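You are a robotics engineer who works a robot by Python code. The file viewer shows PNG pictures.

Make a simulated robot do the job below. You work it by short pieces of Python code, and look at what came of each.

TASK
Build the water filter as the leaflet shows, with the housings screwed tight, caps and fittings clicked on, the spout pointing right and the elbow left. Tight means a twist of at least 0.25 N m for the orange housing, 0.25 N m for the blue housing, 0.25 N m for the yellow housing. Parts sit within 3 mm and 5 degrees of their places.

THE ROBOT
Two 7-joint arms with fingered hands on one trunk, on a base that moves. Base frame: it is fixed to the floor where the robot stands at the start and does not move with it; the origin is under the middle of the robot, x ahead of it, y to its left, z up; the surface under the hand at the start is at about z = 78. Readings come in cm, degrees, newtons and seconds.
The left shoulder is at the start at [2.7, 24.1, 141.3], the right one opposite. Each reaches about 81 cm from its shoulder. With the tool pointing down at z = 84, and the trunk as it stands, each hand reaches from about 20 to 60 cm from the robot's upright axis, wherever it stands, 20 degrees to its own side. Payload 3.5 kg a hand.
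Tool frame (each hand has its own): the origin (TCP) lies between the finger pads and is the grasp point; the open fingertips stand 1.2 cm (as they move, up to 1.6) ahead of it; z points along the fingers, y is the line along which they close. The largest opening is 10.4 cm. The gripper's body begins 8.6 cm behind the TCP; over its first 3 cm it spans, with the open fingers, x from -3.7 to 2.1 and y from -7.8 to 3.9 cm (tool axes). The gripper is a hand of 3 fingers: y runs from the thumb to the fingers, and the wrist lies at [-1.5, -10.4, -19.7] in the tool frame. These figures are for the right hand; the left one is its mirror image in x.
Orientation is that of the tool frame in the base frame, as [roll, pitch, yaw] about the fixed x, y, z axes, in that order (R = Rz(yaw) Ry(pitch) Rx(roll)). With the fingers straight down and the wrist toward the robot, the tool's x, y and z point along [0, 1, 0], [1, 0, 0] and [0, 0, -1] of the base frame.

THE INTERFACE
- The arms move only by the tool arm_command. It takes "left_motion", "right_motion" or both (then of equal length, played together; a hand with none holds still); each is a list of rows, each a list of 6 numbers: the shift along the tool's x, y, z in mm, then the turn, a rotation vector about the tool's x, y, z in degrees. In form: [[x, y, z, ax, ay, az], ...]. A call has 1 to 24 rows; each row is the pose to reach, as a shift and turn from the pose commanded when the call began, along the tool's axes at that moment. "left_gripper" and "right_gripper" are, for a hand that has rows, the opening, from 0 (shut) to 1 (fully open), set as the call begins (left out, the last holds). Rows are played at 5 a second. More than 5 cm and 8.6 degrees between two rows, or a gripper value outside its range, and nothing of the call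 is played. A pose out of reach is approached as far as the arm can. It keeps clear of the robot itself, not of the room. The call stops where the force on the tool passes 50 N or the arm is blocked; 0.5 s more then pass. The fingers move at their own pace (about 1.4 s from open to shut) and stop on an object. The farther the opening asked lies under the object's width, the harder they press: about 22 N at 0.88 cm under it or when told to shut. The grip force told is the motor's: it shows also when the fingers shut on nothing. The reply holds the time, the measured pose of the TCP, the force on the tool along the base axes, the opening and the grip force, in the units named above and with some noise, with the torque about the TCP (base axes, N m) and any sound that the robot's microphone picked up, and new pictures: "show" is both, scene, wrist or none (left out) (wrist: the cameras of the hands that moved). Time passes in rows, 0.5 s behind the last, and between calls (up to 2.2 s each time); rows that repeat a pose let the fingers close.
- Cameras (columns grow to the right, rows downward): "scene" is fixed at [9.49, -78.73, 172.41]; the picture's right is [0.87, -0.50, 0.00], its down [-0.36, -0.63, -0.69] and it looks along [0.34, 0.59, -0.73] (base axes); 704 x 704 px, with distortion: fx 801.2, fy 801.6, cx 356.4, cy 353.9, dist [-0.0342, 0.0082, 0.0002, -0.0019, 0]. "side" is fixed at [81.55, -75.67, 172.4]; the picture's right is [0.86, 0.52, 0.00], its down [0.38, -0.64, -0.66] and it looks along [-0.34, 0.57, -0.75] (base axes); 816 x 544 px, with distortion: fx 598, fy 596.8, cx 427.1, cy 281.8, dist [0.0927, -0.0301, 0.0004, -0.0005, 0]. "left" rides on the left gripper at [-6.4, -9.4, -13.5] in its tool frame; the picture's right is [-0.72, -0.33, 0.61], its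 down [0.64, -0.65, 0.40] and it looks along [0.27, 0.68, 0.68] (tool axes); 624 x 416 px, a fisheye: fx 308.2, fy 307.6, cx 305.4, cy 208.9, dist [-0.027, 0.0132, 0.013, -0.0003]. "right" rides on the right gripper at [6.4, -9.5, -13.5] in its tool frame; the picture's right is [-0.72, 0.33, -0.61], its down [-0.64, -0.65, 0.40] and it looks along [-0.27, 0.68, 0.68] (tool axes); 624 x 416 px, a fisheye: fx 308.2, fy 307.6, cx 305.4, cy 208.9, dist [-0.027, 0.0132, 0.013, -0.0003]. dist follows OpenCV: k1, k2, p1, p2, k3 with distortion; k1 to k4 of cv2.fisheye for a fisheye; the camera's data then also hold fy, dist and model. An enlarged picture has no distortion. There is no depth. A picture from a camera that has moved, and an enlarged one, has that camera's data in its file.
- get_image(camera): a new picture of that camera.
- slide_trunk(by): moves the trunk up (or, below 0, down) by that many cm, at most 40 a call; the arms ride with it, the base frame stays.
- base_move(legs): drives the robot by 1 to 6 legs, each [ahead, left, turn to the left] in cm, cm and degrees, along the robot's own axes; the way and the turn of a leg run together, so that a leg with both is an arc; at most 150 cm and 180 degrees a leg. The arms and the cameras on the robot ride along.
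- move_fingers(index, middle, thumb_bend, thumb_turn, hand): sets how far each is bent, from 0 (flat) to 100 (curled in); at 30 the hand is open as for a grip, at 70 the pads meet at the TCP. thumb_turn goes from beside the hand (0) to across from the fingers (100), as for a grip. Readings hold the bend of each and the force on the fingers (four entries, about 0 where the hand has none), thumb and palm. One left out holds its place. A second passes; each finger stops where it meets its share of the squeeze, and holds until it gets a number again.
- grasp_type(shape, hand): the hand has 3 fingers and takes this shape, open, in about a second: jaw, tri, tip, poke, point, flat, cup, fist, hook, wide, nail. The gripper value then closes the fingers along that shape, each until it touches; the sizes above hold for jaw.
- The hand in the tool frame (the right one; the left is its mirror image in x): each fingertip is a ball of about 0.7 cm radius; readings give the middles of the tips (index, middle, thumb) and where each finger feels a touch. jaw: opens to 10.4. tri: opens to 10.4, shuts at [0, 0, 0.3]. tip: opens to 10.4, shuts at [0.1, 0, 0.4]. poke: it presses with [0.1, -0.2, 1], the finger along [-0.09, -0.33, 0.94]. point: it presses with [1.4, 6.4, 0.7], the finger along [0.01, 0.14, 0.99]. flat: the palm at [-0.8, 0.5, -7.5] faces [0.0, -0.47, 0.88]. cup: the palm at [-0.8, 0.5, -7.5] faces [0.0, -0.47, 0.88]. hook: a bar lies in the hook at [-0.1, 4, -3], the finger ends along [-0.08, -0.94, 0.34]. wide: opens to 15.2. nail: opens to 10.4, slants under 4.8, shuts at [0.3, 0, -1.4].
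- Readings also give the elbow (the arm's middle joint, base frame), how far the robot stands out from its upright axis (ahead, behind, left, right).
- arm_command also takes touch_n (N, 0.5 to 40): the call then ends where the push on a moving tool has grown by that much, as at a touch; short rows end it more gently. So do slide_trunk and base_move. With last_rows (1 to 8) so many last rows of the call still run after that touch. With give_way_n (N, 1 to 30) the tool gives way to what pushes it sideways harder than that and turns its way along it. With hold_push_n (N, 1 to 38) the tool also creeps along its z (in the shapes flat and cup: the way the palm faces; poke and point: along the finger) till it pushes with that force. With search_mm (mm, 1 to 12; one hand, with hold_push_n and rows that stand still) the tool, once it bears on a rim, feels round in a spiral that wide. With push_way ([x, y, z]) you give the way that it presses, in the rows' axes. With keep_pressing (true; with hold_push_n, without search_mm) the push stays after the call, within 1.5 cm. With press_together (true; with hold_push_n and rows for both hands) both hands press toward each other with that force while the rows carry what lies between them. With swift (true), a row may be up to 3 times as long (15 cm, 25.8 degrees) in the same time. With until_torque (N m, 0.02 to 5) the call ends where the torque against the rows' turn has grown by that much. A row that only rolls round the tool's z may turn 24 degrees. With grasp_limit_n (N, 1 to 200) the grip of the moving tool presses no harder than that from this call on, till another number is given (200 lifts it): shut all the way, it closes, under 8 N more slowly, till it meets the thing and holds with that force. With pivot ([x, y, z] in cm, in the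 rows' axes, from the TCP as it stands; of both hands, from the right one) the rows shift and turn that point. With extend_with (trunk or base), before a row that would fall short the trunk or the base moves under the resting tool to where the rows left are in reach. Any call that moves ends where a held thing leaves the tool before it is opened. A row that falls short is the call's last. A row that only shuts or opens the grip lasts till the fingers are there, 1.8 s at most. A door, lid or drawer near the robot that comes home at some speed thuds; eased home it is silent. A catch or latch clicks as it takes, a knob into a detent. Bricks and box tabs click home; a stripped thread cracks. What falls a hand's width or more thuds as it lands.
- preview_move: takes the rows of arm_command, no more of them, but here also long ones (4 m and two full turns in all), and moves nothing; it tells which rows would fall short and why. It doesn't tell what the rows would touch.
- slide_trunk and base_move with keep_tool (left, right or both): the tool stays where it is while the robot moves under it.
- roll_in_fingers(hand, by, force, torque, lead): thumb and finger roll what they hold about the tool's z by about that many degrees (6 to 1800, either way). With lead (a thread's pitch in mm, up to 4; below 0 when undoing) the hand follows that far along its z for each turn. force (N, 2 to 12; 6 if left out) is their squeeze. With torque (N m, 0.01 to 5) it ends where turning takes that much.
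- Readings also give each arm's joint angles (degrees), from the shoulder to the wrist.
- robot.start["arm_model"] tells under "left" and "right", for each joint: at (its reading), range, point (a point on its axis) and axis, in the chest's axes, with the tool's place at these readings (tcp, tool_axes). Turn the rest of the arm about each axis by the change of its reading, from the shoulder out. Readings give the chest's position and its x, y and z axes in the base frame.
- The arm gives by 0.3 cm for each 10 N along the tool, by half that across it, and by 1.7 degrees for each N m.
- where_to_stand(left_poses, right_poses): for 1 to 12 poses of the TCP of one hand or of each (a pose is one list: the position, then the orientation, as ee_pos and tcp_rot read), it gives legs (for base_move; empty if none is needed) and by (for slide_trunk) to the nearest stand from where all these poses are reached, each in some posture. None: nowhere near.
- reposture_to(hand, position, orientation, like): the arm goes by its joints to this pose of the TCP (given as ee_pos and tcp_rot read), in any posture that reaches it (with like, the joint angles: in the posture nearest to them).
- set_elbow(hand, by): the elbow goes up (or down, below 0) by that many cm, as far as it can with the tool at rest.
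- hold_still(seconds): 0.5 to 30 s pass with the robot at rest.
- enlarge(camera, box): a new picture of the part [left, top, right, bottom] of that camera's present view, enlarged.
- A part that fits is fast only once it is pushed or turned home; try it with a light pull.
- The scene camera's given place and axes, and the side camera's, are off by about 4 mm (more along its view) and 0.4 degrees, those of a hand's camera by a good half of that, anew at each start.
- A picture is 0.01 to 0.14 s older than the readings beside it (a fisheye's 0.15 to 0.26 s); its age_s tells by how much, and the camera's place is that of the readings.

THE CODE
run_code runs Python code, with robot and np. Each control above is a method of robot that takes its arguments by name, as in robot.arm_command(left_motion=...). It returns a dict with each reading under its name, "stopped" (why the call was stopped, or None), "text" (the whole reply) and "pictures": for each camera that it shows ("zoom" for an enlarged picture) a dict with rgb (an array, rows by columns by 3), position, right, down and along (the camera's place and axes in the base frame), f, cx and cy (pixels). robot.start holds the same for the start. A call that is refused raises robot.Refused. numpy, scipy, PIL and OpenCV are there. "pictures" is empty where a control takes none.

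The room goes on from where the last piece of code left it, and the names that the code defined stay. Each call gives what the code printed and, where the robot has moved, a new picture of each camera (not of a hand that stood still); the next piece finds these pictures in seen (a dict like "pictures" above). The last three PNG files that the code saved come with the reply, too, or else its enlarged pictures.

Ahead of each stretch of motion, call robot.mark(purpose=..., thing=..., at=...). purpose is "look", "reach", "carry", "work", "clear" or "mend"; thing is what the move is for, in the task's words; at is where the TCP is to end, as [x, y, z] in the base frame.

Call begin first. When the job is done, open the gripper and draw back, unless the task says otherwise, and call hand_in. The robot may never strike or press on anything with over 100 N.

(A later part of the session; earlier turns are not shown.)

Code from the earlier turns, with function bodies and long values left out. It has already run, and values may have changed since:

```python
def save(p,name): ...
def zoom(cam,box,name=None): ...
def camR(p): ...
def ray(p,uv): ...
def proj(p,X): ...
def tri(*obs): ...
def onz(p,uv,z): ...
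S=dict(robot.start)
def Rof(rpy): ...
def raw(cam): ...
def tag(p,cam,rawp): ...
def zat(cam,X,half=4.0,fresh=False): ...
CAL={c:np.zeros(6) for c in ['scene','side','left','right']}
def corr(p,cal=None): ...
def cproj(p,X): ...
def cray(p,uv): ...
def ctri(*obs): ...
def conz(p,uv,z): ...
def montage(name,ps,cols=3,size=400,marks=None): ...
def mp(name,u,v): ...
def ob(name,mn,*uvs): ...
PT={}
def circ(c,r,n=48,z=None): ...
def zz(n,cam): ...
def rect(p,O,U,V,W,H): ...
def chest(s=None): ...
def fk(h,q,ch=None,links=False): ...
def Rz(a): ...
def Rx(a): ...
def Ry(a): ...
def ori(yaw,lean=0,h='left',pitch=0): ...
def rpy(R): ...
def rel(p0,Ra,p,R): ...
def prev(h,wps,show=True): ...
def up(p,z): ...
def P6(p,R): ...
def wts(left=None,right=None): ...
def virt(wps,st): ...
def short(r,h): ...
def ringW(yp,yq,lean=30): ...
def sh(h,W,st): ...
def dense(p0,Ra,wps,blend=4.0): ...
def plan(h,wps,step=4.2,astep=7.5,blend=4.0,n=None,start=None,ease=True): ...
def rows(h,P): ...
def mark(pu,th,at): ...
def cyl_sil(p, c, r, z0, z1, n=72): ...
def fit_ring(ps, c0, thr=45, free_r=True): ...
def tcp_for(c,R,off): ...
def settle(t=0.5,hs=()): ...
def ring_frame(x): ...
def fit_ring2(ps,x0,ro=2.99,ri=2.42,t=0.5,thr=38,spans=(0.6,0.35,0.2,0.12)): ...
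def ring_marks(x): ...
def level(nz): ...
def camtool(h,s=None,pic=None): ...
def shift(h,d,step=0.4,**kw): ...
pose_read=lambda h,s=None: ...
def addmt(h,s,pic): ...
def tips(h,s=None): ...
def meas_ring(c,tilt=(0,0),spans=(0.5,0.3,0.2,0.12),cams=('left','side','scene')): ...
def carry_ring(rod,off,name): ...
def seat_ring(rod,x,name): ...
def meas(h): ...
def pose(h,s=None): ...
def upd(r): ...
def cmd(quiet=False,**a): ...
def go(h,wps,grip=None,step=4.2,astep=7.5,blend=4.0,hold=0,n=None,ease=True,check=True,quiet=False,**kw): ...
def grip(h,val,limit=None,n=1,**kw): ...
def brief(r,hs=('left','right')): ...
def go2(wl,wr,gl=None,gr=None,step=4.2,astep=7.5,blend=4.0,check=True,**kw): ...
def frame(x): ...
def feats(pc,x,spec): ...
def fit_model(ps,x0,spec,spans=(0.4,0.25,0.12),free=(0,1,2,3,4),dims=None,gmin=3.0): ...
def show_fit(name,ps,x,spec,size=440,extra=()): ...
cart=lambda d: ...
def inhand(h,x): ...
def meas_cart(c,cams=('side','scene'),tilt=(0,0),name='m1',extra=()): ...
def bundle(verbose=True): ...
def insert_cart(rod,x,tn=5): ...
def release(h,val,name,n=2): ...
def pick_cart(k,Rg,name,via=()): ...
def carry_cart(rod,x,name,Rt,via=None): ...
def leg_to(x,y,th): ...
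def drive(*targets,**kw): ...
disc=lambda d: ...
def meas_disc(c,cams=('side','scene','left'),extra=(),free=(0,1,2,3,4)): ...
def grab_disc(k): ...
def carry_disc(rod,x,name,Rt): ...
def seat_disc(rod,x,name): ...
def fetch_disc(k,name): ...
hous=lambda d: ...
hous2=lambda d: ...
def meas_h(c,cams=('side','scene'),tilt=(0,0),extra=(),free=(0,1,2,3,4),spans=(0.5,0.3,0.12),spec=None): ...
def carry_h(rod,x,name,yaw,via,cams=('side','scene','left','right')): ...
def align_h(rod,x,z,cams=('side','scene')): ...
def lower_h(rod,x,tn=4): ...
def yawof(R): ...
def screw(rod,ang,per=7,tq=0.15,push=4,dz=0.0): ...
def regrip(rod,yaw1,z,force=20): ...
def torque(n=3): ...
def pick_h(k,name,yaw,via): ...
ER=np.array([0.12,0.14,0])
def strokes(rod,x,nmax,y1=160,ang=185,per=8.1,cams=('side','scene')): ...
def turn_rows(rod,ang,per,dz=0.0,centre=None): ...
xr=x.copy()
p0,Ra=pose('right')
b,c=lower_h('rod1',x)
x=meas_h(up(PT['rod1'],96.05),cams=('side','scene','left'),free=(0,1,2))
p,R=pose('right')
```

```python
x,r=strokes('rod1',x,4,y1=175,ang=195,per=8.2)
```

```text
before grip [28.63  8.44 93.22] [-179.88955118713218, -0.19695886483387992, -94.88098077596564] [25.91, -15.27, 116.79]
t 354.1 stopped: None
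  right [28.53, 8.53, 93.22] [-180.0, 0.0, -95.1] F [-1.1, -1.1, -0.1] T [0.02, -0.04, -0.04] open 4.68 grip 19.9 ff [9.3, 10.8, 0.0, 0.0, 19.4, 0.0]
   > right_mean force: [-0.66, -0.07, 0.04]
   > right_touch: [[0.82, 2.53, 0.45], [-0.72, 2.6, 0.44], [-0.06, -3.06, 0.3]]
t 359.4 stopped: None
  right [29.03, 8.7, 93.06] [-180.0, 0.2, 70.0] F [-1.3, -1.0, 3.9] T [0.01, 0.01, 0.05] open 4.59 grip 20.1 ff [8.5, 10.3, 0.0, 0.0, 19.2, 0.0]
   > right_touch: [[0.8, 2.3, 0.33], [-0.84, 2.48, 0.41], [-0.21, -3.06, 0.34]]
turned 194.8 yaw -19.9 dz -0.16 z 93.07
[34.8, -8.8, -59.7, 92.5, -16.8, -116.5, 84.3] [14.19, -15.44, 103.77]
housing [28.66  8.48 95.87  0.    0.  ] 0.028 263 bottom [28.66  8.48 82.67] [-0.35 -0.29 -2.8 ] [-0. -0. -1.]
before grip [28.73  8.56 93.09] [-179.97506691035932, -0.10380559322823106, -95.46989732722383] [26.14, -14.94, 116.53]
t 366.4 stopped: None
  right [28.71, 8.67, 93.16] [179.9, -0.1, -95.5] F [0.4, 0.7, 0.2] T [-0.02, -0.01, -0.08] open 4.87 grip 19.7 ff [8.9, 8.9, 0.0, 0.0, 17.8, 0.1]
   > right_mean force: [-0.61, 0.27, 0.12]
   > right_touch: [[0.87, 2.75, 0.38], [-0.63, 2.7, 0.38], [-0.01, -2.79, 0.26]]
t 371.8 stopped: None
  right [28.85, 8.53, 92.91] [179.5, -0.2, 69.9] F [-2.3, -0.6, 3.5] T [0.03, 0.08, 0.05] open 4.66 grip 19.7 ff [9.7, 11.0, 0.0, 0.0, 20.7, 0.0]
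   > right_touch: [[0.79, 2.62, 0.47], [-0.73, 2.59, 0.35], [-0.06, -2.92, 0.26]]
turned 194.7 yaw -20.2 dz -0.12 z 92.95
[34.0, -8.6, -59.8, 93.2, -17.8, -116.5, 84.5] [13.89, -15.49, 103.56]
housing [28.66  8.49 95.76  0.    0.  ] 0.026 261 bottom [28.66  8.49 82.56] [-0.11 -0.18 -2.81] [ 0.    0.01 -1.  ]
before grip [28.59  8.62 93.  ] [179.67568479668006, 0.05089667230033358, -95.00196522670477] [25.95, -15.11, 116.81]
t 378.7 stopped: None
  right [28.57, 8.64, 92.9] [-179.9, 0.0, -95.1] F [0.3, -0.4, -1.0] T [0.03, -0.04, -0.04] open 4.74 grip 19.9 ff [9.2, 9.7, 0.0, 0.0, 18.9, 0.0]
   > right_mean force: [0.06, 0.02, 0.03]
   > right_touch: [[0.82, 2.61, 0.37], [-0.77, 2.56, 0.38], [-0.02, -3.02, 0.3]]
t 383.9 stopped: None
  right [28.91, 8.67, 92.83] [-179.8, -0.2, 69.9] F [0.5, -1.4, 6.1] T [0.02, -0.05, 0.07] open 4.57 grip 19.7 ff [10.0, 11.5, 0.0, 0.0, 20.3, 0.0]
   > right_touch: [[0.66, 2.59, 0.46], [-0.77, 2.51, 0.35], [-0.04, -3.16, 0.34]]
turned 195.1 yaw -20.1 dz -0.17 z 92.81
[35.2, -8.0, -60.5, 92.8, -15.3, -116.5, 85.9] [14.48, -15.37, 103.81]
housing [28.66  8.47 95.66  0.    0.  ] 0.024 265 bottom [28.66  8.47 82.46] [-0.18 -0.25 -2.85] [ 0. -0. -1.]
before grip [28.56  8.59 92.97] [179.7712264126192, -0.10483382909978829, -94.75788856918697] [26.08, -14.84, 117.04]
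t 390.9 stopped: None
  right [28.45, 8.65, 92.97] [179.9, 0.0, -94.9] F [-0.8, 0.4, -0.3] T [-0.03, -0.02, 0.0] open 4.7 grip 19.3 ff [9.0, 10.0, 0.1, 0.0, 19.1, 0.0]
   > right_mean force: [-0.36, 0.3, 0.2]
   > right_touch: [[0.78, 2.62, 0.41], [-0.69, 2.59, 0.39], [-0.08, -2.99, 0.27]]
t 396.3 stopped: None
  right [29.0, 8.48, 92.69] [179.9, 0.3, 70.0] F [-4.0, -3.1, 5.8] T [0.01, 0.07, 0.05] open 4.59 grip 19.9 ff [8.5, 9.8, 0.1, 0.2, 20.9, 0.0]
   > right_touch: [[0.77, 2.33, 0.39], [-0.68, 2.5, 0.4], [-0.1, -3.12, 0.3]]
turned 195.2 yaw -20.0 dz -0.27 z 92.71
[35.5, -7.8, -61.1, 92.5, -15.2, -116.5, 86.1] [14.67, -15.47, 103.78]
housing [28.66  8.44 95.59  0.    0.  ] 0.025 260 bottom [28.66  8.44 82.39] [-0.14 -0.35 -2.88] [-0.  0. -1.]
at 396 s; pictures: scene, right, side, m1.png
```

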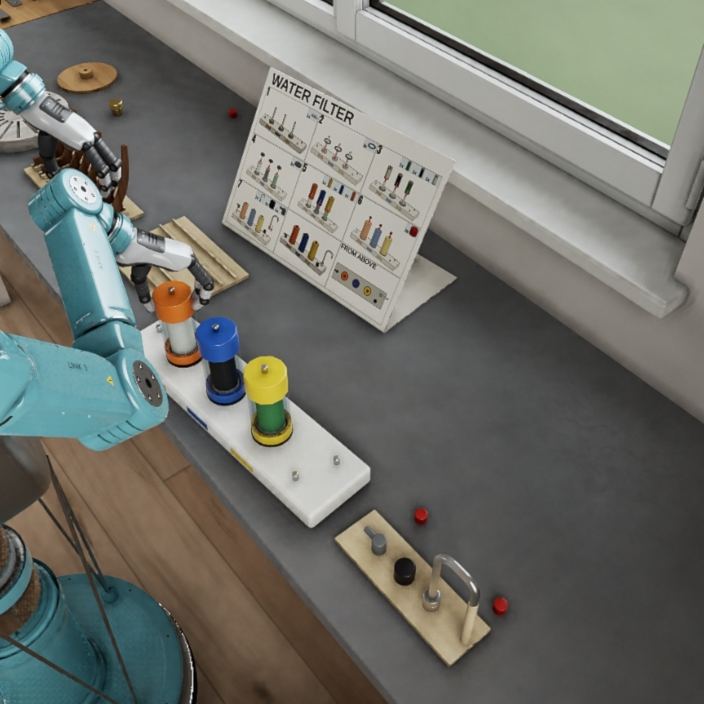

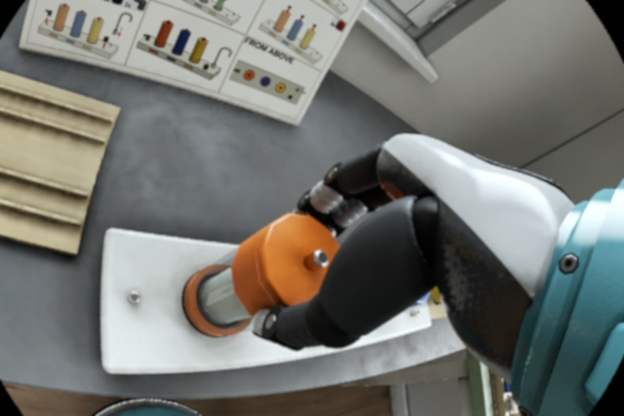

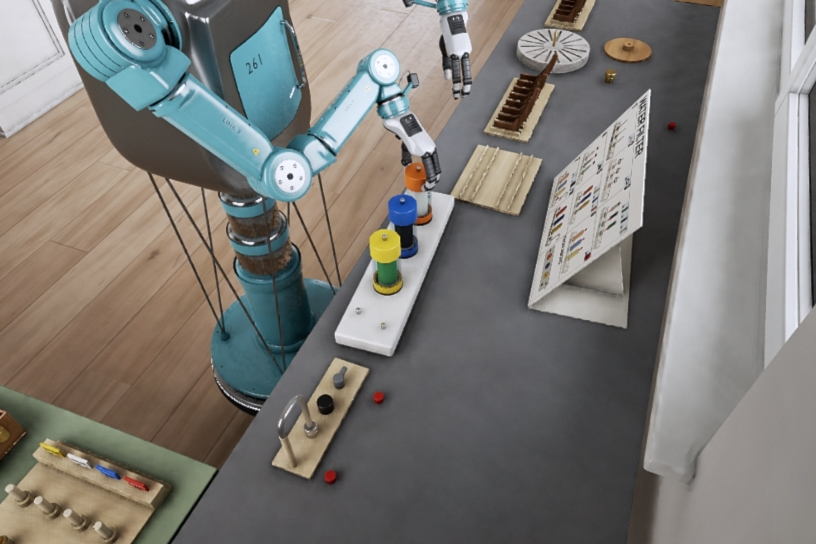

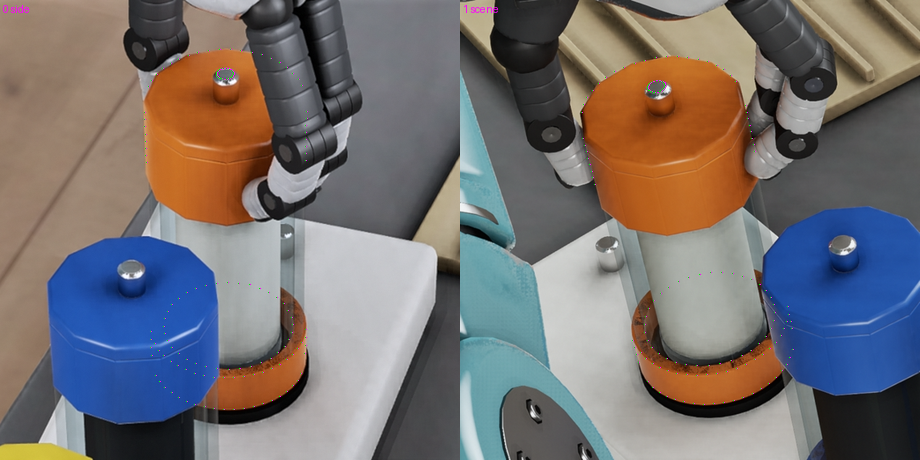

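```python
regrip('Rrod1',175,x[2]-2.65)
r=screw('Rrod1',155,per=7.5)
if r['stopped'] is None:
    r=screw('Rrod1',41,per=1.75,tq=0.36,push=None)
else:
    r=screw('Rrod1',24,per=1.2,tq=max(0.37-S['right_wrist_torque'][2],0.05),push=None)
torque(1)
x=meas_h(up(PT['rod1'],95.5),cams=('side','scene'),free=(0,1,2))
```

```text
before grip [28.67  8.69 92.78] [179.98112027401135, 0.08130618874328124, -95.03829743718137] [26.1, -14.81, 117.24]
t 402.8 stopped: None
  right [28.63, 8.79, 92.82] [-179.6, 0.0, -95.0] F [-1.1, 0.4, 0.5] T [-0.03, -0.07, -0.02] open 4.73 grip 20.1 ff [9.6, 10.2, 0.1, 0.0, 19.6, 0.1]
   > right_mean force: [-0.18, 0.38, 0.13]
   > right_touch: [[0.79, 2.66, 0.41], [-0.79, 2.61, 0.41], [-0.01, -3.0, 0.33]]
t 407.4 stopped: None
  right [29.0, 8.57, 92.61] [-179.7, -0.7, 110.1] F [0.6, -2.1, 5.4] T [-0.05, 0.04, 0.04] open 4.74 grip 19.9 ff [9.0, 10.3, 0.0, 0.0, 20.4, 0.0]
   > right_touch: [[0.75, 2.52, 0.42], [-0.85, 2.51, 0.4], [-0.03, -3.05, 0.26]]
turned 154.9 yaw 20.2 dz -0.14 z 92.64
t 414.3 stopped: stopped in row 23 (right hand): the torque grew by the amount asked; the commanded pose is now the measured one
  right [28.94, 8.62, 92.65] [179.9, -0.5, 73.3] F [0.8, -1.0, 0.0] T [0.03, -0.01, 0.4] open 4.61 grip 19.5 ff [10.8, 11.1, 0.0, 0.0, 18.8, 0.1]
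   > right_touch: [[0.64, 2.56, 0.38], [-0.9, 2.54, 0.39], [-0.17, -3.09, 0.29]]
turned 36.8 yaw -16.7 dz 0.04 z 92.68
torque [0.37] F [-0.07, -0.91, 0.41] []
housing [28.65  8.53 95.42  0.    0.  ] 0.026 263 bottom [28.65  8.53 82.22] [-0.07 -0.31 -2.74] [ 0.01  0.   -1.  ]
at 415 s; pictures: scene, right, side, m1.png
```

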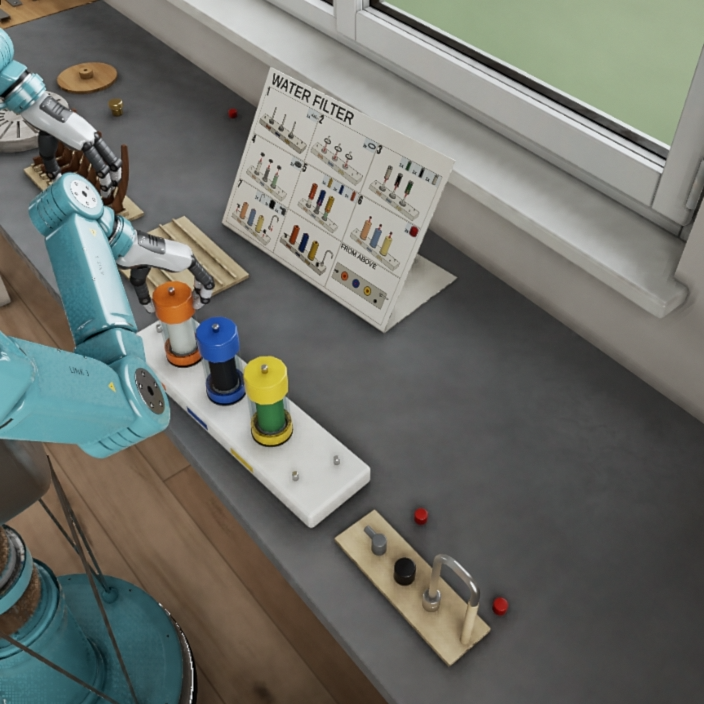

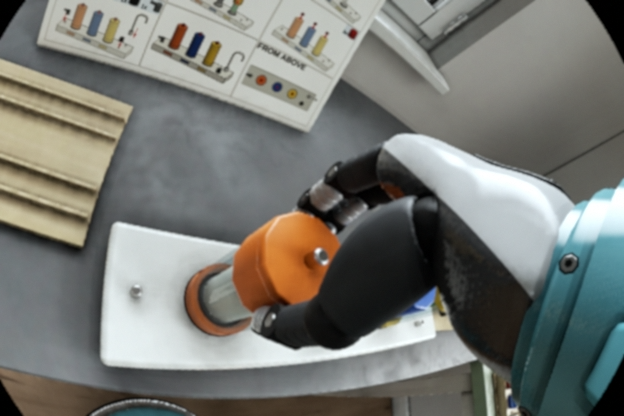

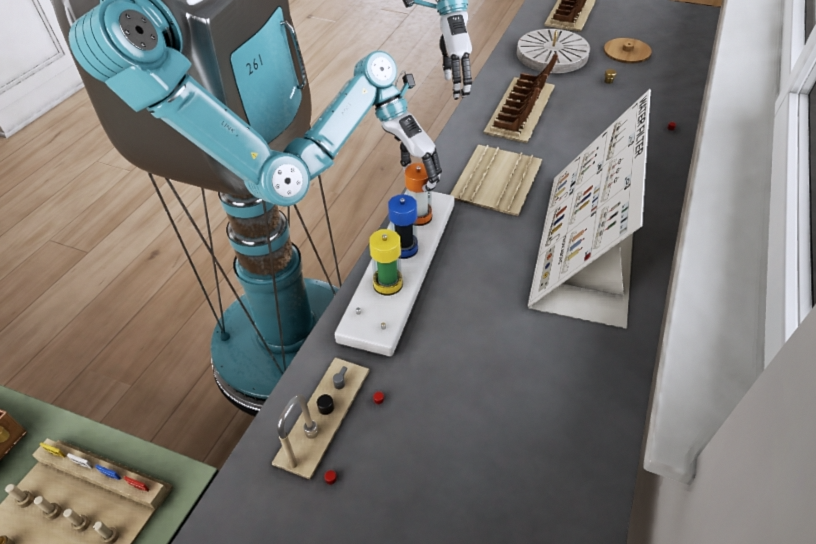

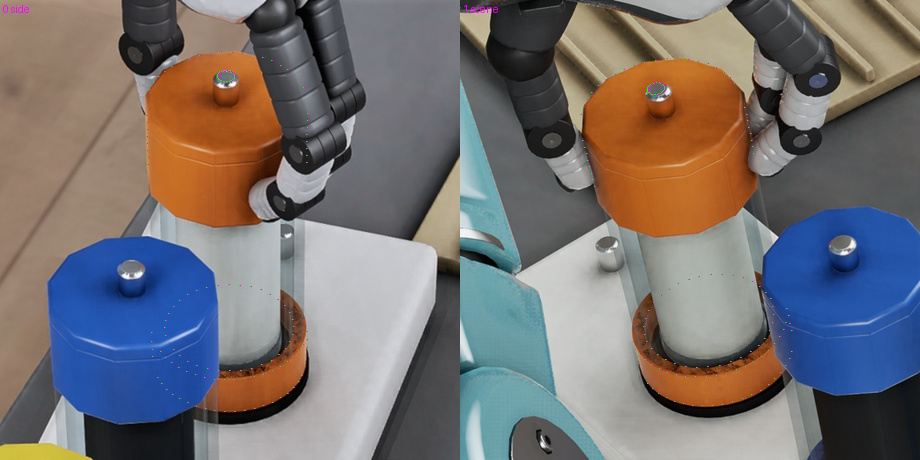

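```python
capf=lambda d:[('far',d[0]-0.04,-0.04),('side',d[0],-0.25,-d[1]+0.1),('near',d[0],-d[1])]
for cam in CAL: raw(cam)
FP={}
ims=[];mk={}
for k,d0 in [('red1',[0.9,1.3]),('red2',[0.9,1.3]),('red3',[0.9,1.3]),('blackcap',[1.3,2.2]),('elbow',[0.9,2.2])]:
    ps=[zat(c,PT[k]-[0,0,0.7],2.6) for c in ['side','scene']]
    x,e,n=fit_model(ps,[*PT[k],0,0],capf,dims=d0,free=(0,1,2),gmin=1.5,spans=(0.3,0.2,0.1));print(k,x,e,n,PT[k]);FP[k]=x
    for p in ps: mk[len(ims)]=[feats(corr(p),x,capf(x[5:]))[0]];ims.append(p)
montage('m1',ims,cols=4,size=330,marks=mk)
sp=np.array([40.3,-46,85])
montage('m2',[zat(c,sp,9) for c in ['side','scene']],cols=2,size=700)
```

```text
red1 [ 45.82 -32.96  79.56   0.     0.     0.9    1.34] 0.004 101 [ 45.82 -32.94  79.49]
red2 [ 47.38 -48.8   79.55   0.     0.     0.9    1.3 ] 0.007 101 [ 47.38 -48.79  79.48]
red3 [65.8  75.83 79.45  0.    0.    0.87  1.39] 0.007 101 [65.79 75.73 79.49]
Traceback (most recent call last):
  File "code79", line 8, in <module>
    x,e,n=fit_model(ps,[*PT[k],0,0],capf,dims=d0,free=(0,1,2),gmin=1.5,spans=(0.3,0.2,0.1));print(k,x,e,n,PT[k]);FP[k]=x
          ~~~~~~~~~^^^^^^^^^^^^^^^^^^^^^^^^^^^^^^^^^^^^^^^^^^^^^^^^^^^^^^^^^^^^^^^^^^^^^^^^
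  File "code38", line 32, in fit_model
    s=least_squares(res,x[free],loss='cauchy',f_scale=sp/6);x[free]=s.x
  File "code38", line 31, in res
    return np.concatenate([((proj(pc,feats(pc,y,sp_(y))[0])-t_[0])*t_[1]).sum(1)[t_[2]]/t_[3] for (pc,g),t_ in zip(data,tg)]+[(z-x[free])*0.003])
                             ~~~~~~~~~~~~~~~~~~~~~~~~~~~~~~^~~~~~
ValueError: operands could not be broadcast together with shapes (780,2) (54,2)
at 415 s; pictures: 1258_zoom.png, 1259_zoom.png, 1260_zoom.png
```

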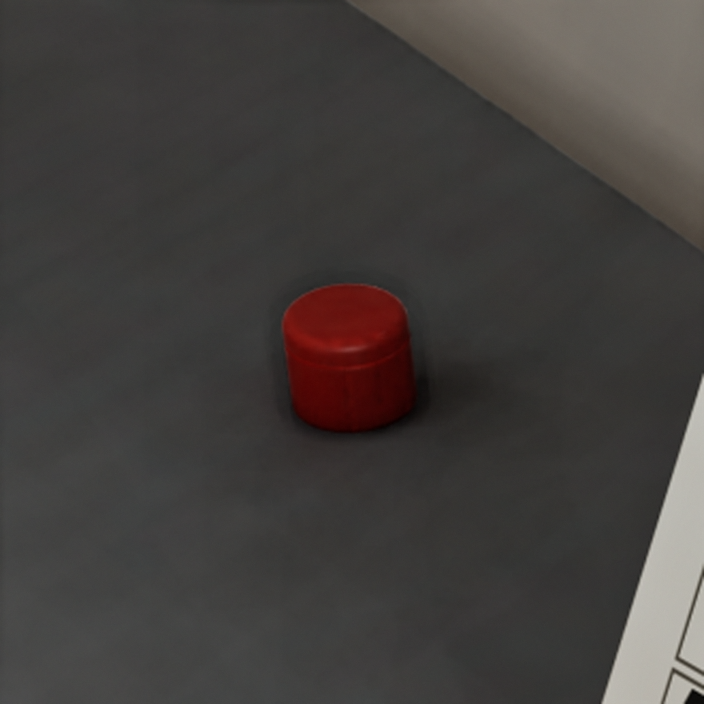

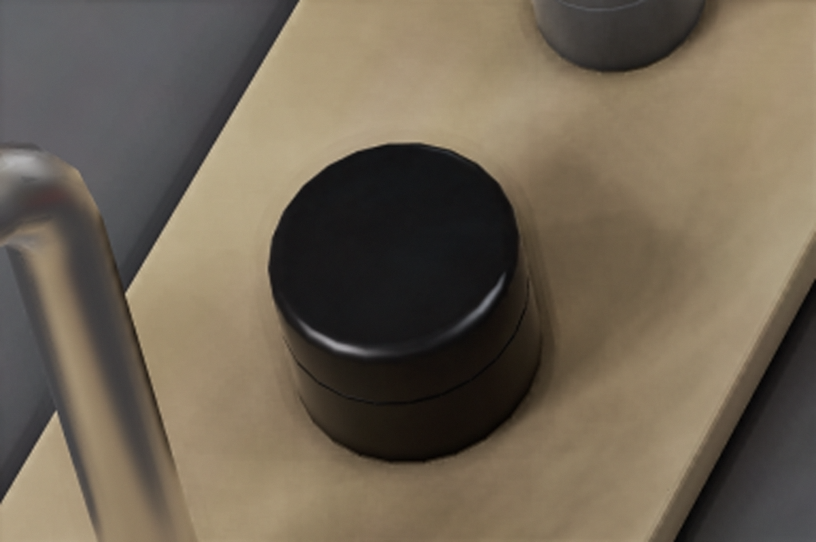

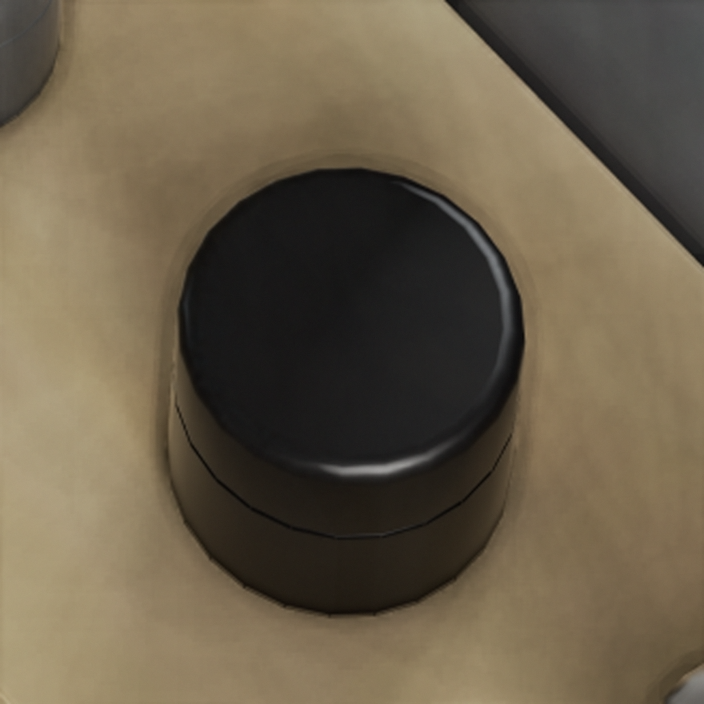

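```python
def capspec(r,h): return [('far',r-0.04,-0.04),('side',r,-0.25,-h+0.1),('near',r,-h)]
capf=lambda d:[('far',d[0]-0.04,-0.04),('side',d[0],-0.3,-1.9),('near',d[0],-d[1])]
ims=[];mk={}
for k,d0 in [('blackcap',[1.3,2.2]),('elbow',[0.9,2.3])]:
    ps=[zat(c,PT[k]-[0,0,0.7],3) for c in ['side','scene']]
    x,e,n=fit_model(ps,[*PT[k],0,0],capf,dims=d0,free=(0,1,2),gmin=1.5,spans=(0.3,0.2,0.1));print(k,x,e,n,PT[k]);FP[k]=x
    for p in ps: mk[len(ims)]=[feats(corr(p),x,capf(x[5:]))[0]];ims.append(p)
montage('m1',ims,cols=2,size=500,marks=mk)
sp=np.array([40.3,-46,85])
montage('m2',[zat(c,sp,9) for c in ['side','scene']],cols=2,size=700)
```

```text
blackcap [ 39.17 -39.36  81.39   0.     0.     1.38   2.35] 0.006 109 [ 39.17 -39.3   81.31]
elbow [ 38.33 -34.42  81.37   0.     0.     0.99   2.36] 0.005 109 [ 38.32 -34.4   81.35]
at 415 s; pictures: m1.png, m2.png
```

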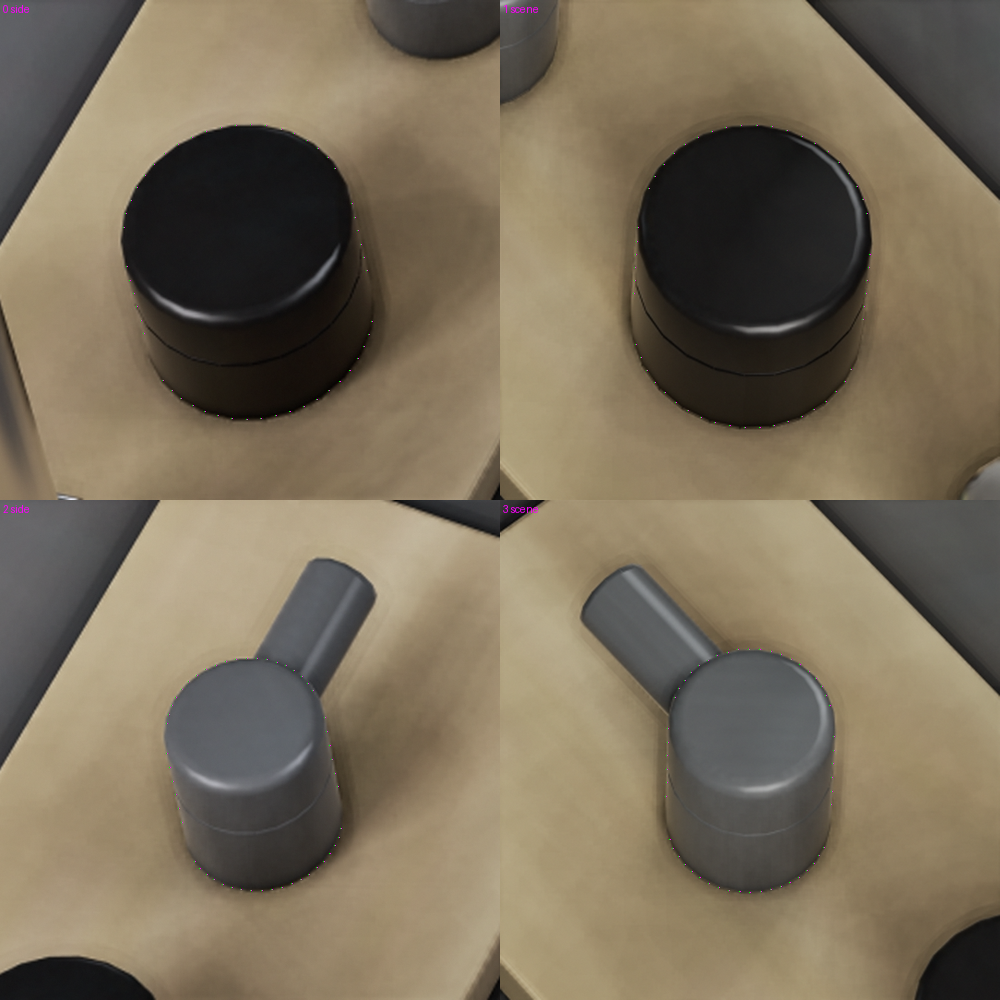

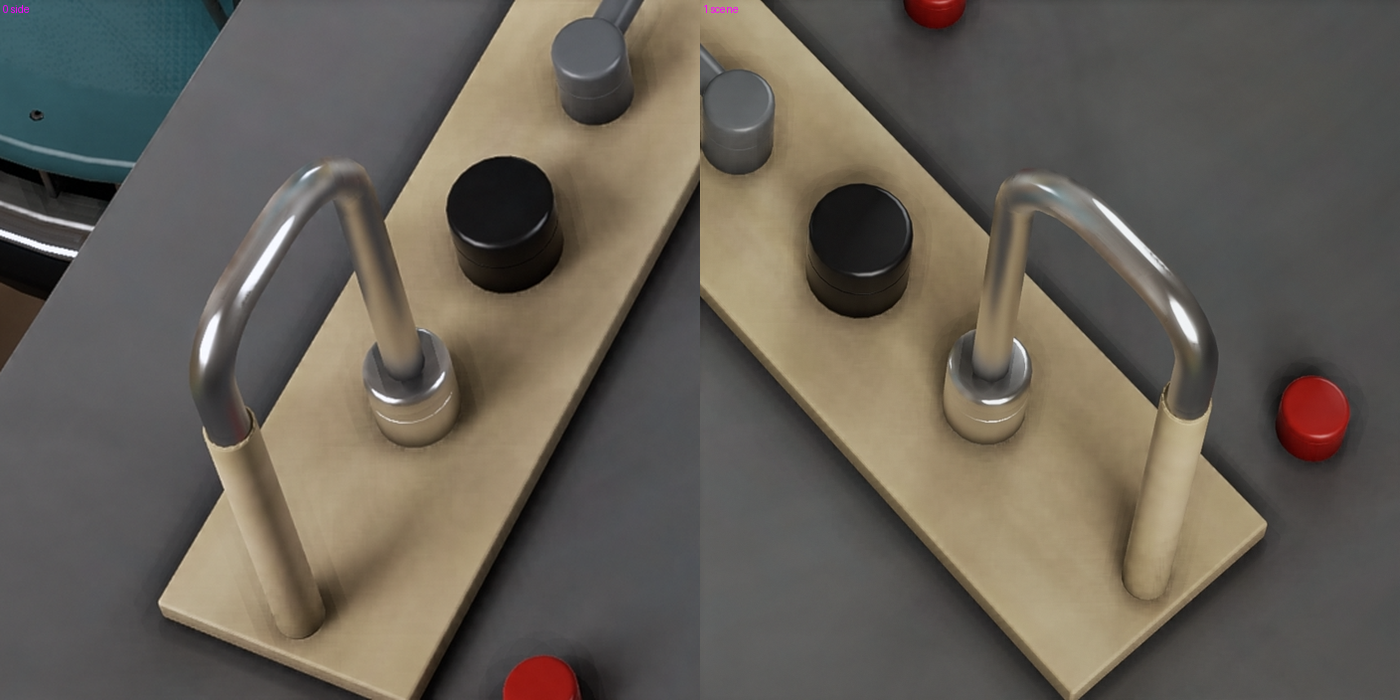

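```python
for n,a,b in [('base top',(407,366),(990,367)),('bend',(335,180),(1022,192)),('nozzle end',(231,428),(1188,402)),('post foot',(298,612),(1146,575)),('arch',(250,275),(1125,242))]:
    print(n,*ctri(mp('m2',*a),mp('m2',*b)))
p0,Ra=pose('right')
base=[(up(p0,101),Ra),(np.array([42,-25,101.]),ori(0))]
for y in (-70,-85,-100):
    print(y,short(prev('right',base+[(up(PT['red2'],97),ori(y)),(up(PT['red2'],79.3),ori(y)),(up(PT['red2'],99),ori(y)),(up(PT['rod2'],99),ori(0))],False),'right'))
print(short(prev('right',base+[(up(PT['red1'],79.3),ori(25))],False),'right'))
```

```text
base top [ 40.01 -44.27  81.24] [0.01, 0.01]
bend [ 39.95 -44.62  90.85] [0.05, 0.05]
nozzle end [ 41.04 -50.21  88.89] [0.02, 0.02]
post foot [ 41.   -50.22  79.28] [0.01, 0.01]
arch [ 40.67 -47.87  92.54] [0.32, 0.32]
-70 row 1, 2 (row 1: the arm would meet the robot's body; short by 6.9 cm and 0.0 degrees; another posture of the arm reaches the last pose; with extend_with the robot looks for a place from which the rows are in reach)
-85 row 1, 2 (row 1: the arm would meet the robot's body; short by 6.9 cm and 0.0 degrees; another posture of the arm reaches the last pose; with extend_with the robot looks for a place from which the rows are in reach)
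-100 row 1, 2 (row 1: the arm would meet the robot's body; short by 6.9 cm and 0.0 degrees; another posture of the arm reaches the last pose; with extend_with the robot looks for a place from which the rows are in reach)
row 1, 2 (row 1: the arm would meet the robot's body; short by 6.9 cm and 0.0 degrees; another posture of the arm reaches the last pose; with extend_with the robot looks for a place from which the rows are in reach)
at 415 s; pictures: scene, side
```

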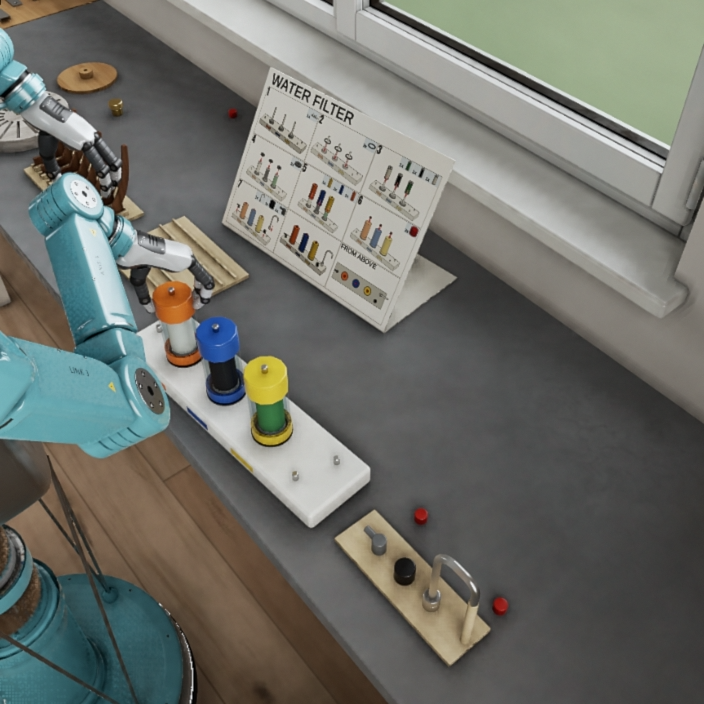

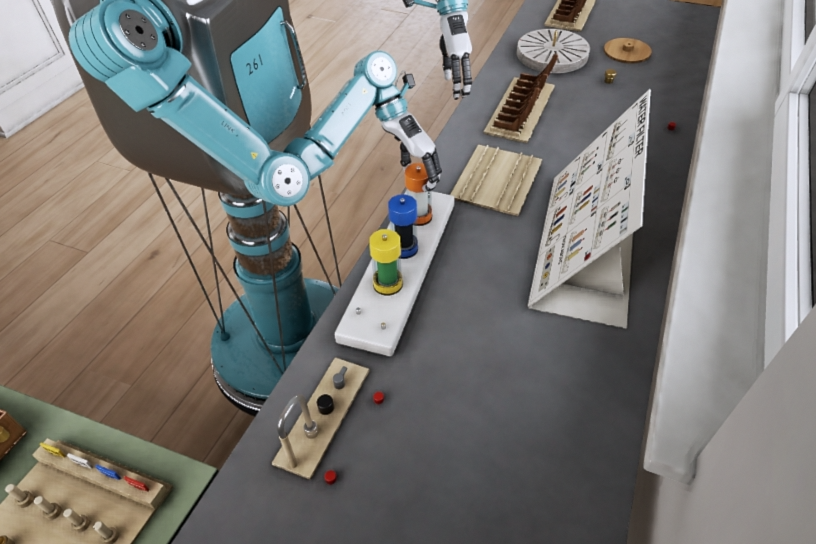

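```python
release('right',0.75,'orange housing')
p0,Ra=pose('right')
Rg=ori(30);g=up(PT['red1'],79.45)+ER+Rg@[0,0.1,0]
mark('reach','first red cap',g)
go('right',[(up(p0,99.5),ori(20),2.5),(np.array([38,-6,101.]),ori(28),8),(up(g,97)+[-1,3,0],Rg,8),(g+[0,0,7],Rg)],grip=0.74,step=4.6)
go('right',[(g+[0,0,2.0],Rg)],grip=0.30,step=1.3,hold=1)
print(S['right_fingertips'],pose('right')[0],g)
for y in (-85,-100,-110):
    print(y,short(prev('right',[(up(g,98),Rg),(up(PT['red2'],97),ori(y)),(up(PT['red2'],79.3),ori(y)),(up(PT['red2'],99),ori(y)),(up(PT['rod2'],99),ori(10))],False),'right'))
for cam in CAL: raw(cam)
montage('m1',[zat(c,g+[0,0,1],3.5) for c in ['side','scene','right']],cols=3,size=420,marks=list(tips('right')))
```

```text
t 420.2 stopped: None
  right [45.94, -32.71, 86.29] [180.0, 0.1, 120.0] F [0.8, -0.4, 0.1] T [-0.01, -0.04, 0.0] open 7.65 grip 0.1 ff [0.1, 0.0, 0.0, 0.0, 0.0, 0.1]
t 421.9 stopped: None
  right [46.04, -32.55, 81.41] [180.0, 0.1, 120.0] F [-0.2, 0.2, 0.8] T [0.0, 0.01, -0.01] open 3.31 grip 0.1 ff [0.0, 0.0, 0.0, 0.1, 0.1, 0.0]
[[0.74, 2.2, 0.42], [-0.89, 2.29, 0.23], [-0.08, -2.29, 0.27]] [ 46.05 -32.68  81.44] [ 46.03 -32.75  79.45]
-85 ok
-100 ok
-110 row 3 (row 3: the arm is stretched; short by 0.5 cm and 0.0 degrees; another posture of the arm reaches the last pose; with extend_with the robot looks for a place from which the rows are in reach)
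at 422 s; pictures: scene, right, side, m1.png
```

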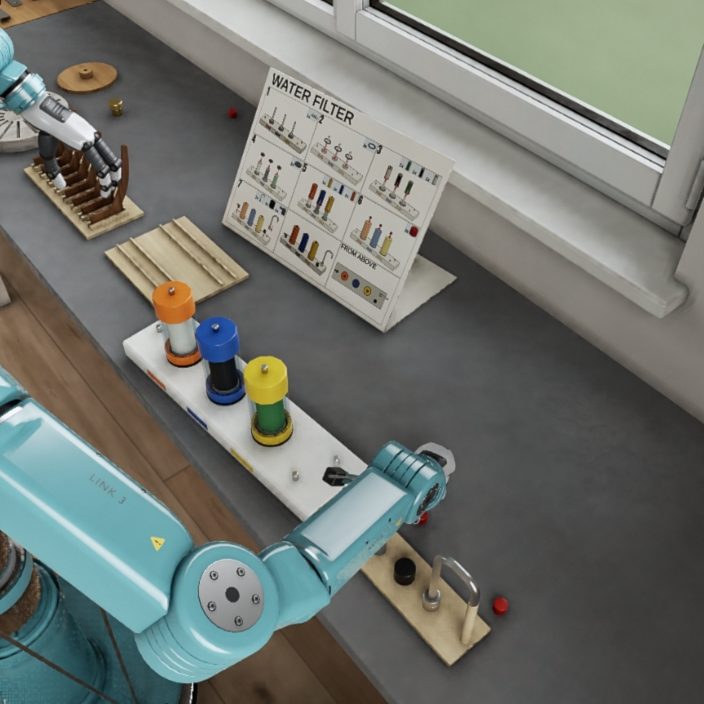

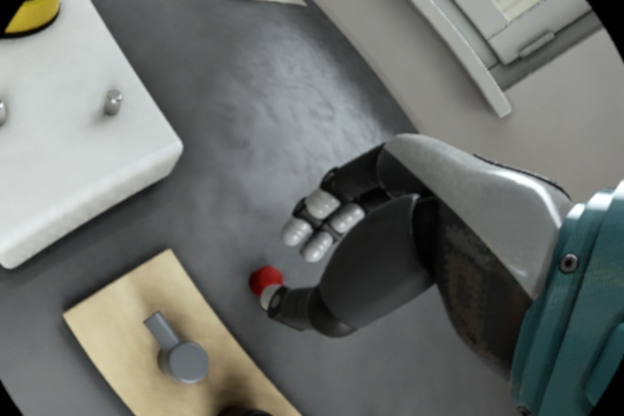

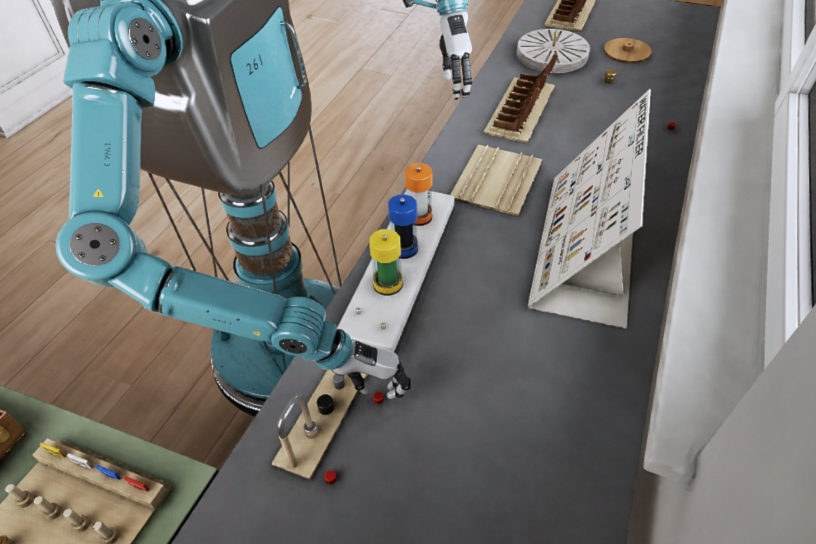

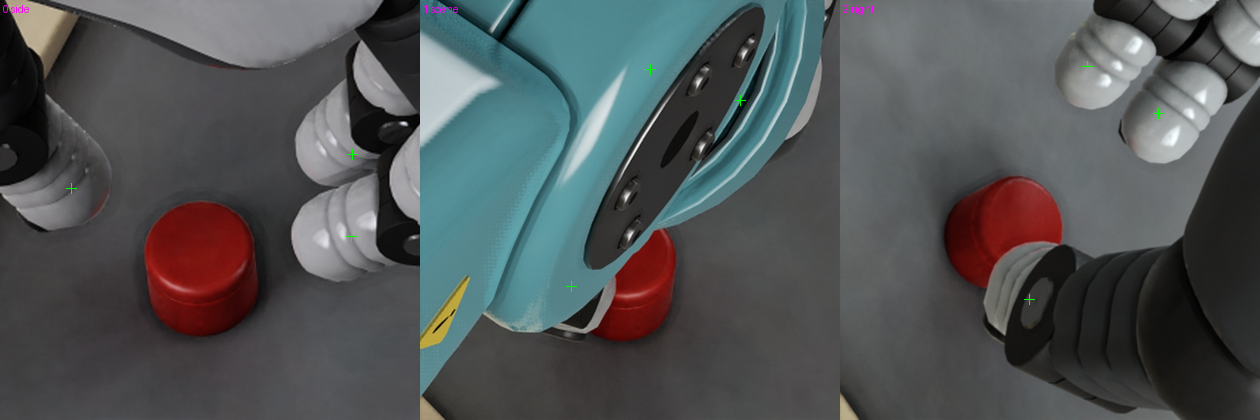

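```python
CAP=capspec(0.9,1.35);CAPH=1.35
def meas_part(h,c,spec,H,cams=('side','scene'),free=(0,1,2,3,4),half=2.6,extra=(),tilt=(0,0),spans=(0.35,0.2,0.1),name='m1'):
    for cam in CAL: raw(cam)
    ps=[zat(cam,np.array(c)-[0,0,H/2+0.3],half) for cam in cams]
    x,e,n=fit_model(ps,[*c,*tilt],spec,spans=spans,gmin=1.5,free=free);print('part',x,e,n,'bottom',x[:3]-frame(x)[:,2]*H,*inhand(h,x))
    show_fit(name,ps,x,spec,extra=extra,size=420);return x
g[2]=79.42
go('right',[(g,Rg)],step=0.8,touch_n=3)
print(pose('right')[0],g)
if S['stopped'] is not None: shift('right',[0,0,0.12],quiet=True)
grip('right',0.0,10)
print(S['right_fingertips'])
x=meas_part('right',FP['red1'][:3],CAP,CAPH,cams=('side','right'),free=(0,1,2))
```

```text
t 423.4 stopped: None
  right [45.99, -32.69, 79.41] [180.0, 0.1, 119.8] F [-0.1, 0.0, 0.7] T [0.0, 0.01, 0.03] open 3.35 grip 0.0 ff [0.0, 0.1, 0.0, 0.1, 0.0, 0.0]
[ 46.04 -32.75  79.41] [ 46.03 -32.75  79.42]
t 424.9 stopped: None
  right [45.96, -32.73, 79.45] [180.0, 0.0, 120.0] F [-0.1, 0.2, 0.1] T [-0.03, 0.01, -0.02] open 1.38 grip 10.1 ff [2.4, 2.0, 0.1, 0.0, 4.0, 0.0]
   > right_mean force: [0.16, 0.05, -0.07]
   > right_touch: [[0.61, 0.77, 0.4], [-0.55, 0.76, 0.37], [0.08, -0.74, 0.28]]
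[[0.95, 1.31, 0.34], [-0.86, 1.12, 0.29], [0.08, -1.45, 0.25]]
part [ 45.87 -32.85  79.49   0.     0.  ] 0.015 91 bottom [ 45.87 -32.85  78.14] [ 0.01 -0.18 -0.08] [ 0.  0. -1.]
at 425 s; pictures: scene, right, side, m1.png
```

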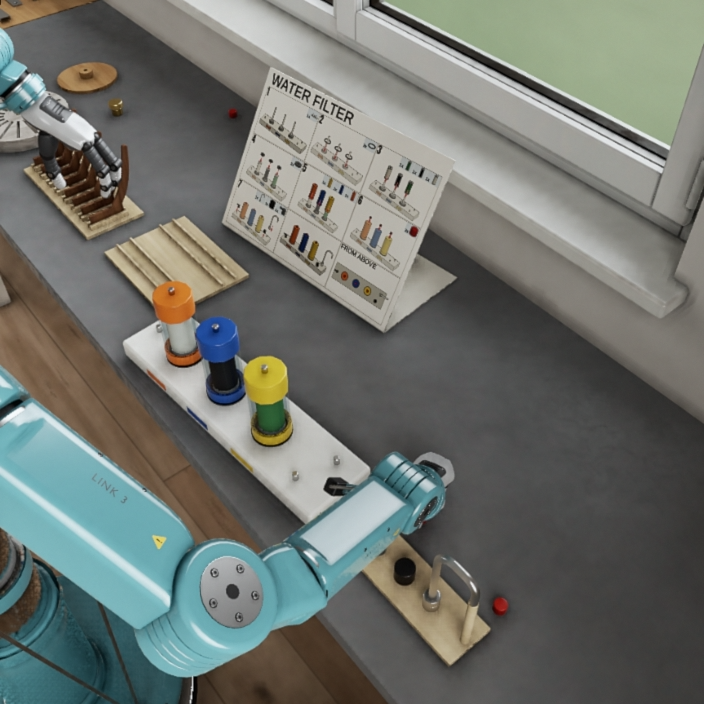

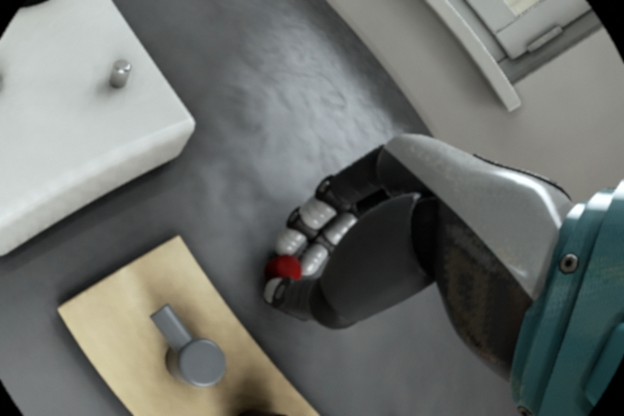

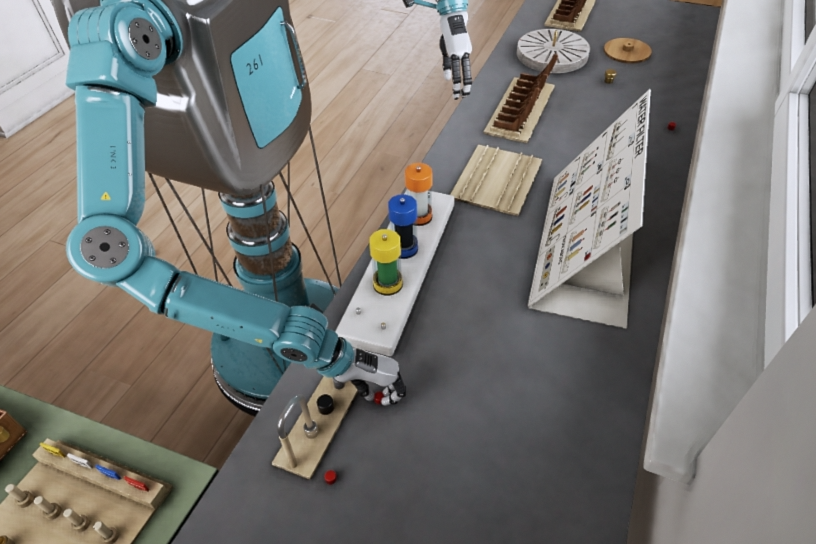

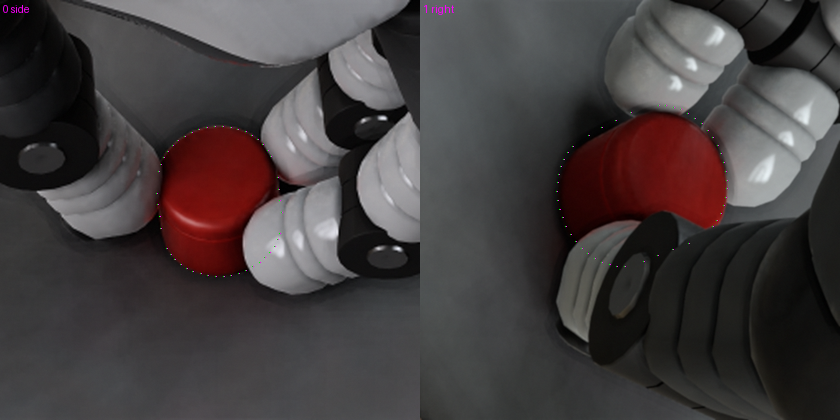

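```python
PIN=[('full',0.29,0),('far',0.44,-0.13),('side',0.45,-0.2,-0.8),('near',0.45,-0.95)]
ims=[];mk={}
for k,z in [('rod1',95.45),('rod2',95.5),('rod3',95.5)]:
    ps=[zat(c,up(PT[k],z-0.4),2.2) for c in ['side','scene']]
    xx,e,n=fit_model(ps,[*up(PT[k],z),0,0],PIN,free=(0,1,2),gmin=1.5,spans=(0.2,0.12,0.08));print(k,xx,e,n);PT['pin'+k[-1]]=xx[:3].copy()
    for p in ps: mk[len(ims)]=[feats(corr(p),xx,PIN)[0]];ims.append(p)
montage('m2',ims,cols=6,size=250,marks=mk)
def carry_part(h,x,H,target,Rt,name,via,spec,cams,gap=0.5,half=2.6,free=(0,1,2),**kw):
    offc,nzc=inhand(h,x);bot=offc-nzc*H;p0,Ra=pose(h)
    t=tcp_for(target+[0,0,gap],Rt,bot);d=t-p0;d[2]=0;d/=np.linalg.norm(d)
    mark('carry',name,tcp_for(target-[0,0,0.95],Rt,bot))
    go(h,via+[(t-d*2+[0,0,2.5],Rt,2.5),(t,Rt)],hold=2,**kw)
    p,R=pose(h);print('predicted bottom',p+R@bot,'target',target)
    return meas_part(h,p+R@offc,spec,H,cams=cams,free=free,half=half,extra=[target])
p0,Ra=pose('right')
x=carry_part('right',x,CAPH,PT['pin3'],Rg,'first red cap onto the yellow housing',[(p0+[0,0,3],Ra,1.5),(up(p0,100)+[-1,3,0],Ra,8)],CAP,('side','scene','right'))
```

```text
rod1 [28.69  8.46 95.47  0.    0.  ] 0.024 170
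rod2 [31.29 -1.73 95.51  0.    0.  ] 0.021 169
rod3 [ 33.91 -11.9   95.51   0.     0.  ] 0.02 170
t 427.7 stopped: None
  right [34.01, -11.94, 97.43] [-179.9, 0.1, 119.9] F [0.6, -0.4, 0.2] T [0.02, -0.02, -0.03] open 1.29 grip 10.2 ff [4.9, 4.2, 0.1, 0.0, 7.8, 0.1]
   > right_mean force: [0.45, 0.48, 0.0]
   > right_touch: [[0.61, 0.89, 0.45], [-0.6, 0.71, 0.4], [-0.06, -0.84, 0.25]]
predicted bottom [ 33.9  -11.97  96.12] target [ 33.91 -11.9   95.51]
part [ 33.99 -11.91  97.42   0.     0.  ] 0.023 133 bottom [ 33.99 -11.91  96.07] [ 0.02 -0.07 -0.03] [-0. -0. -1.]
at 428 s; pictures: scene, right, side, m2.png, m1.png
```

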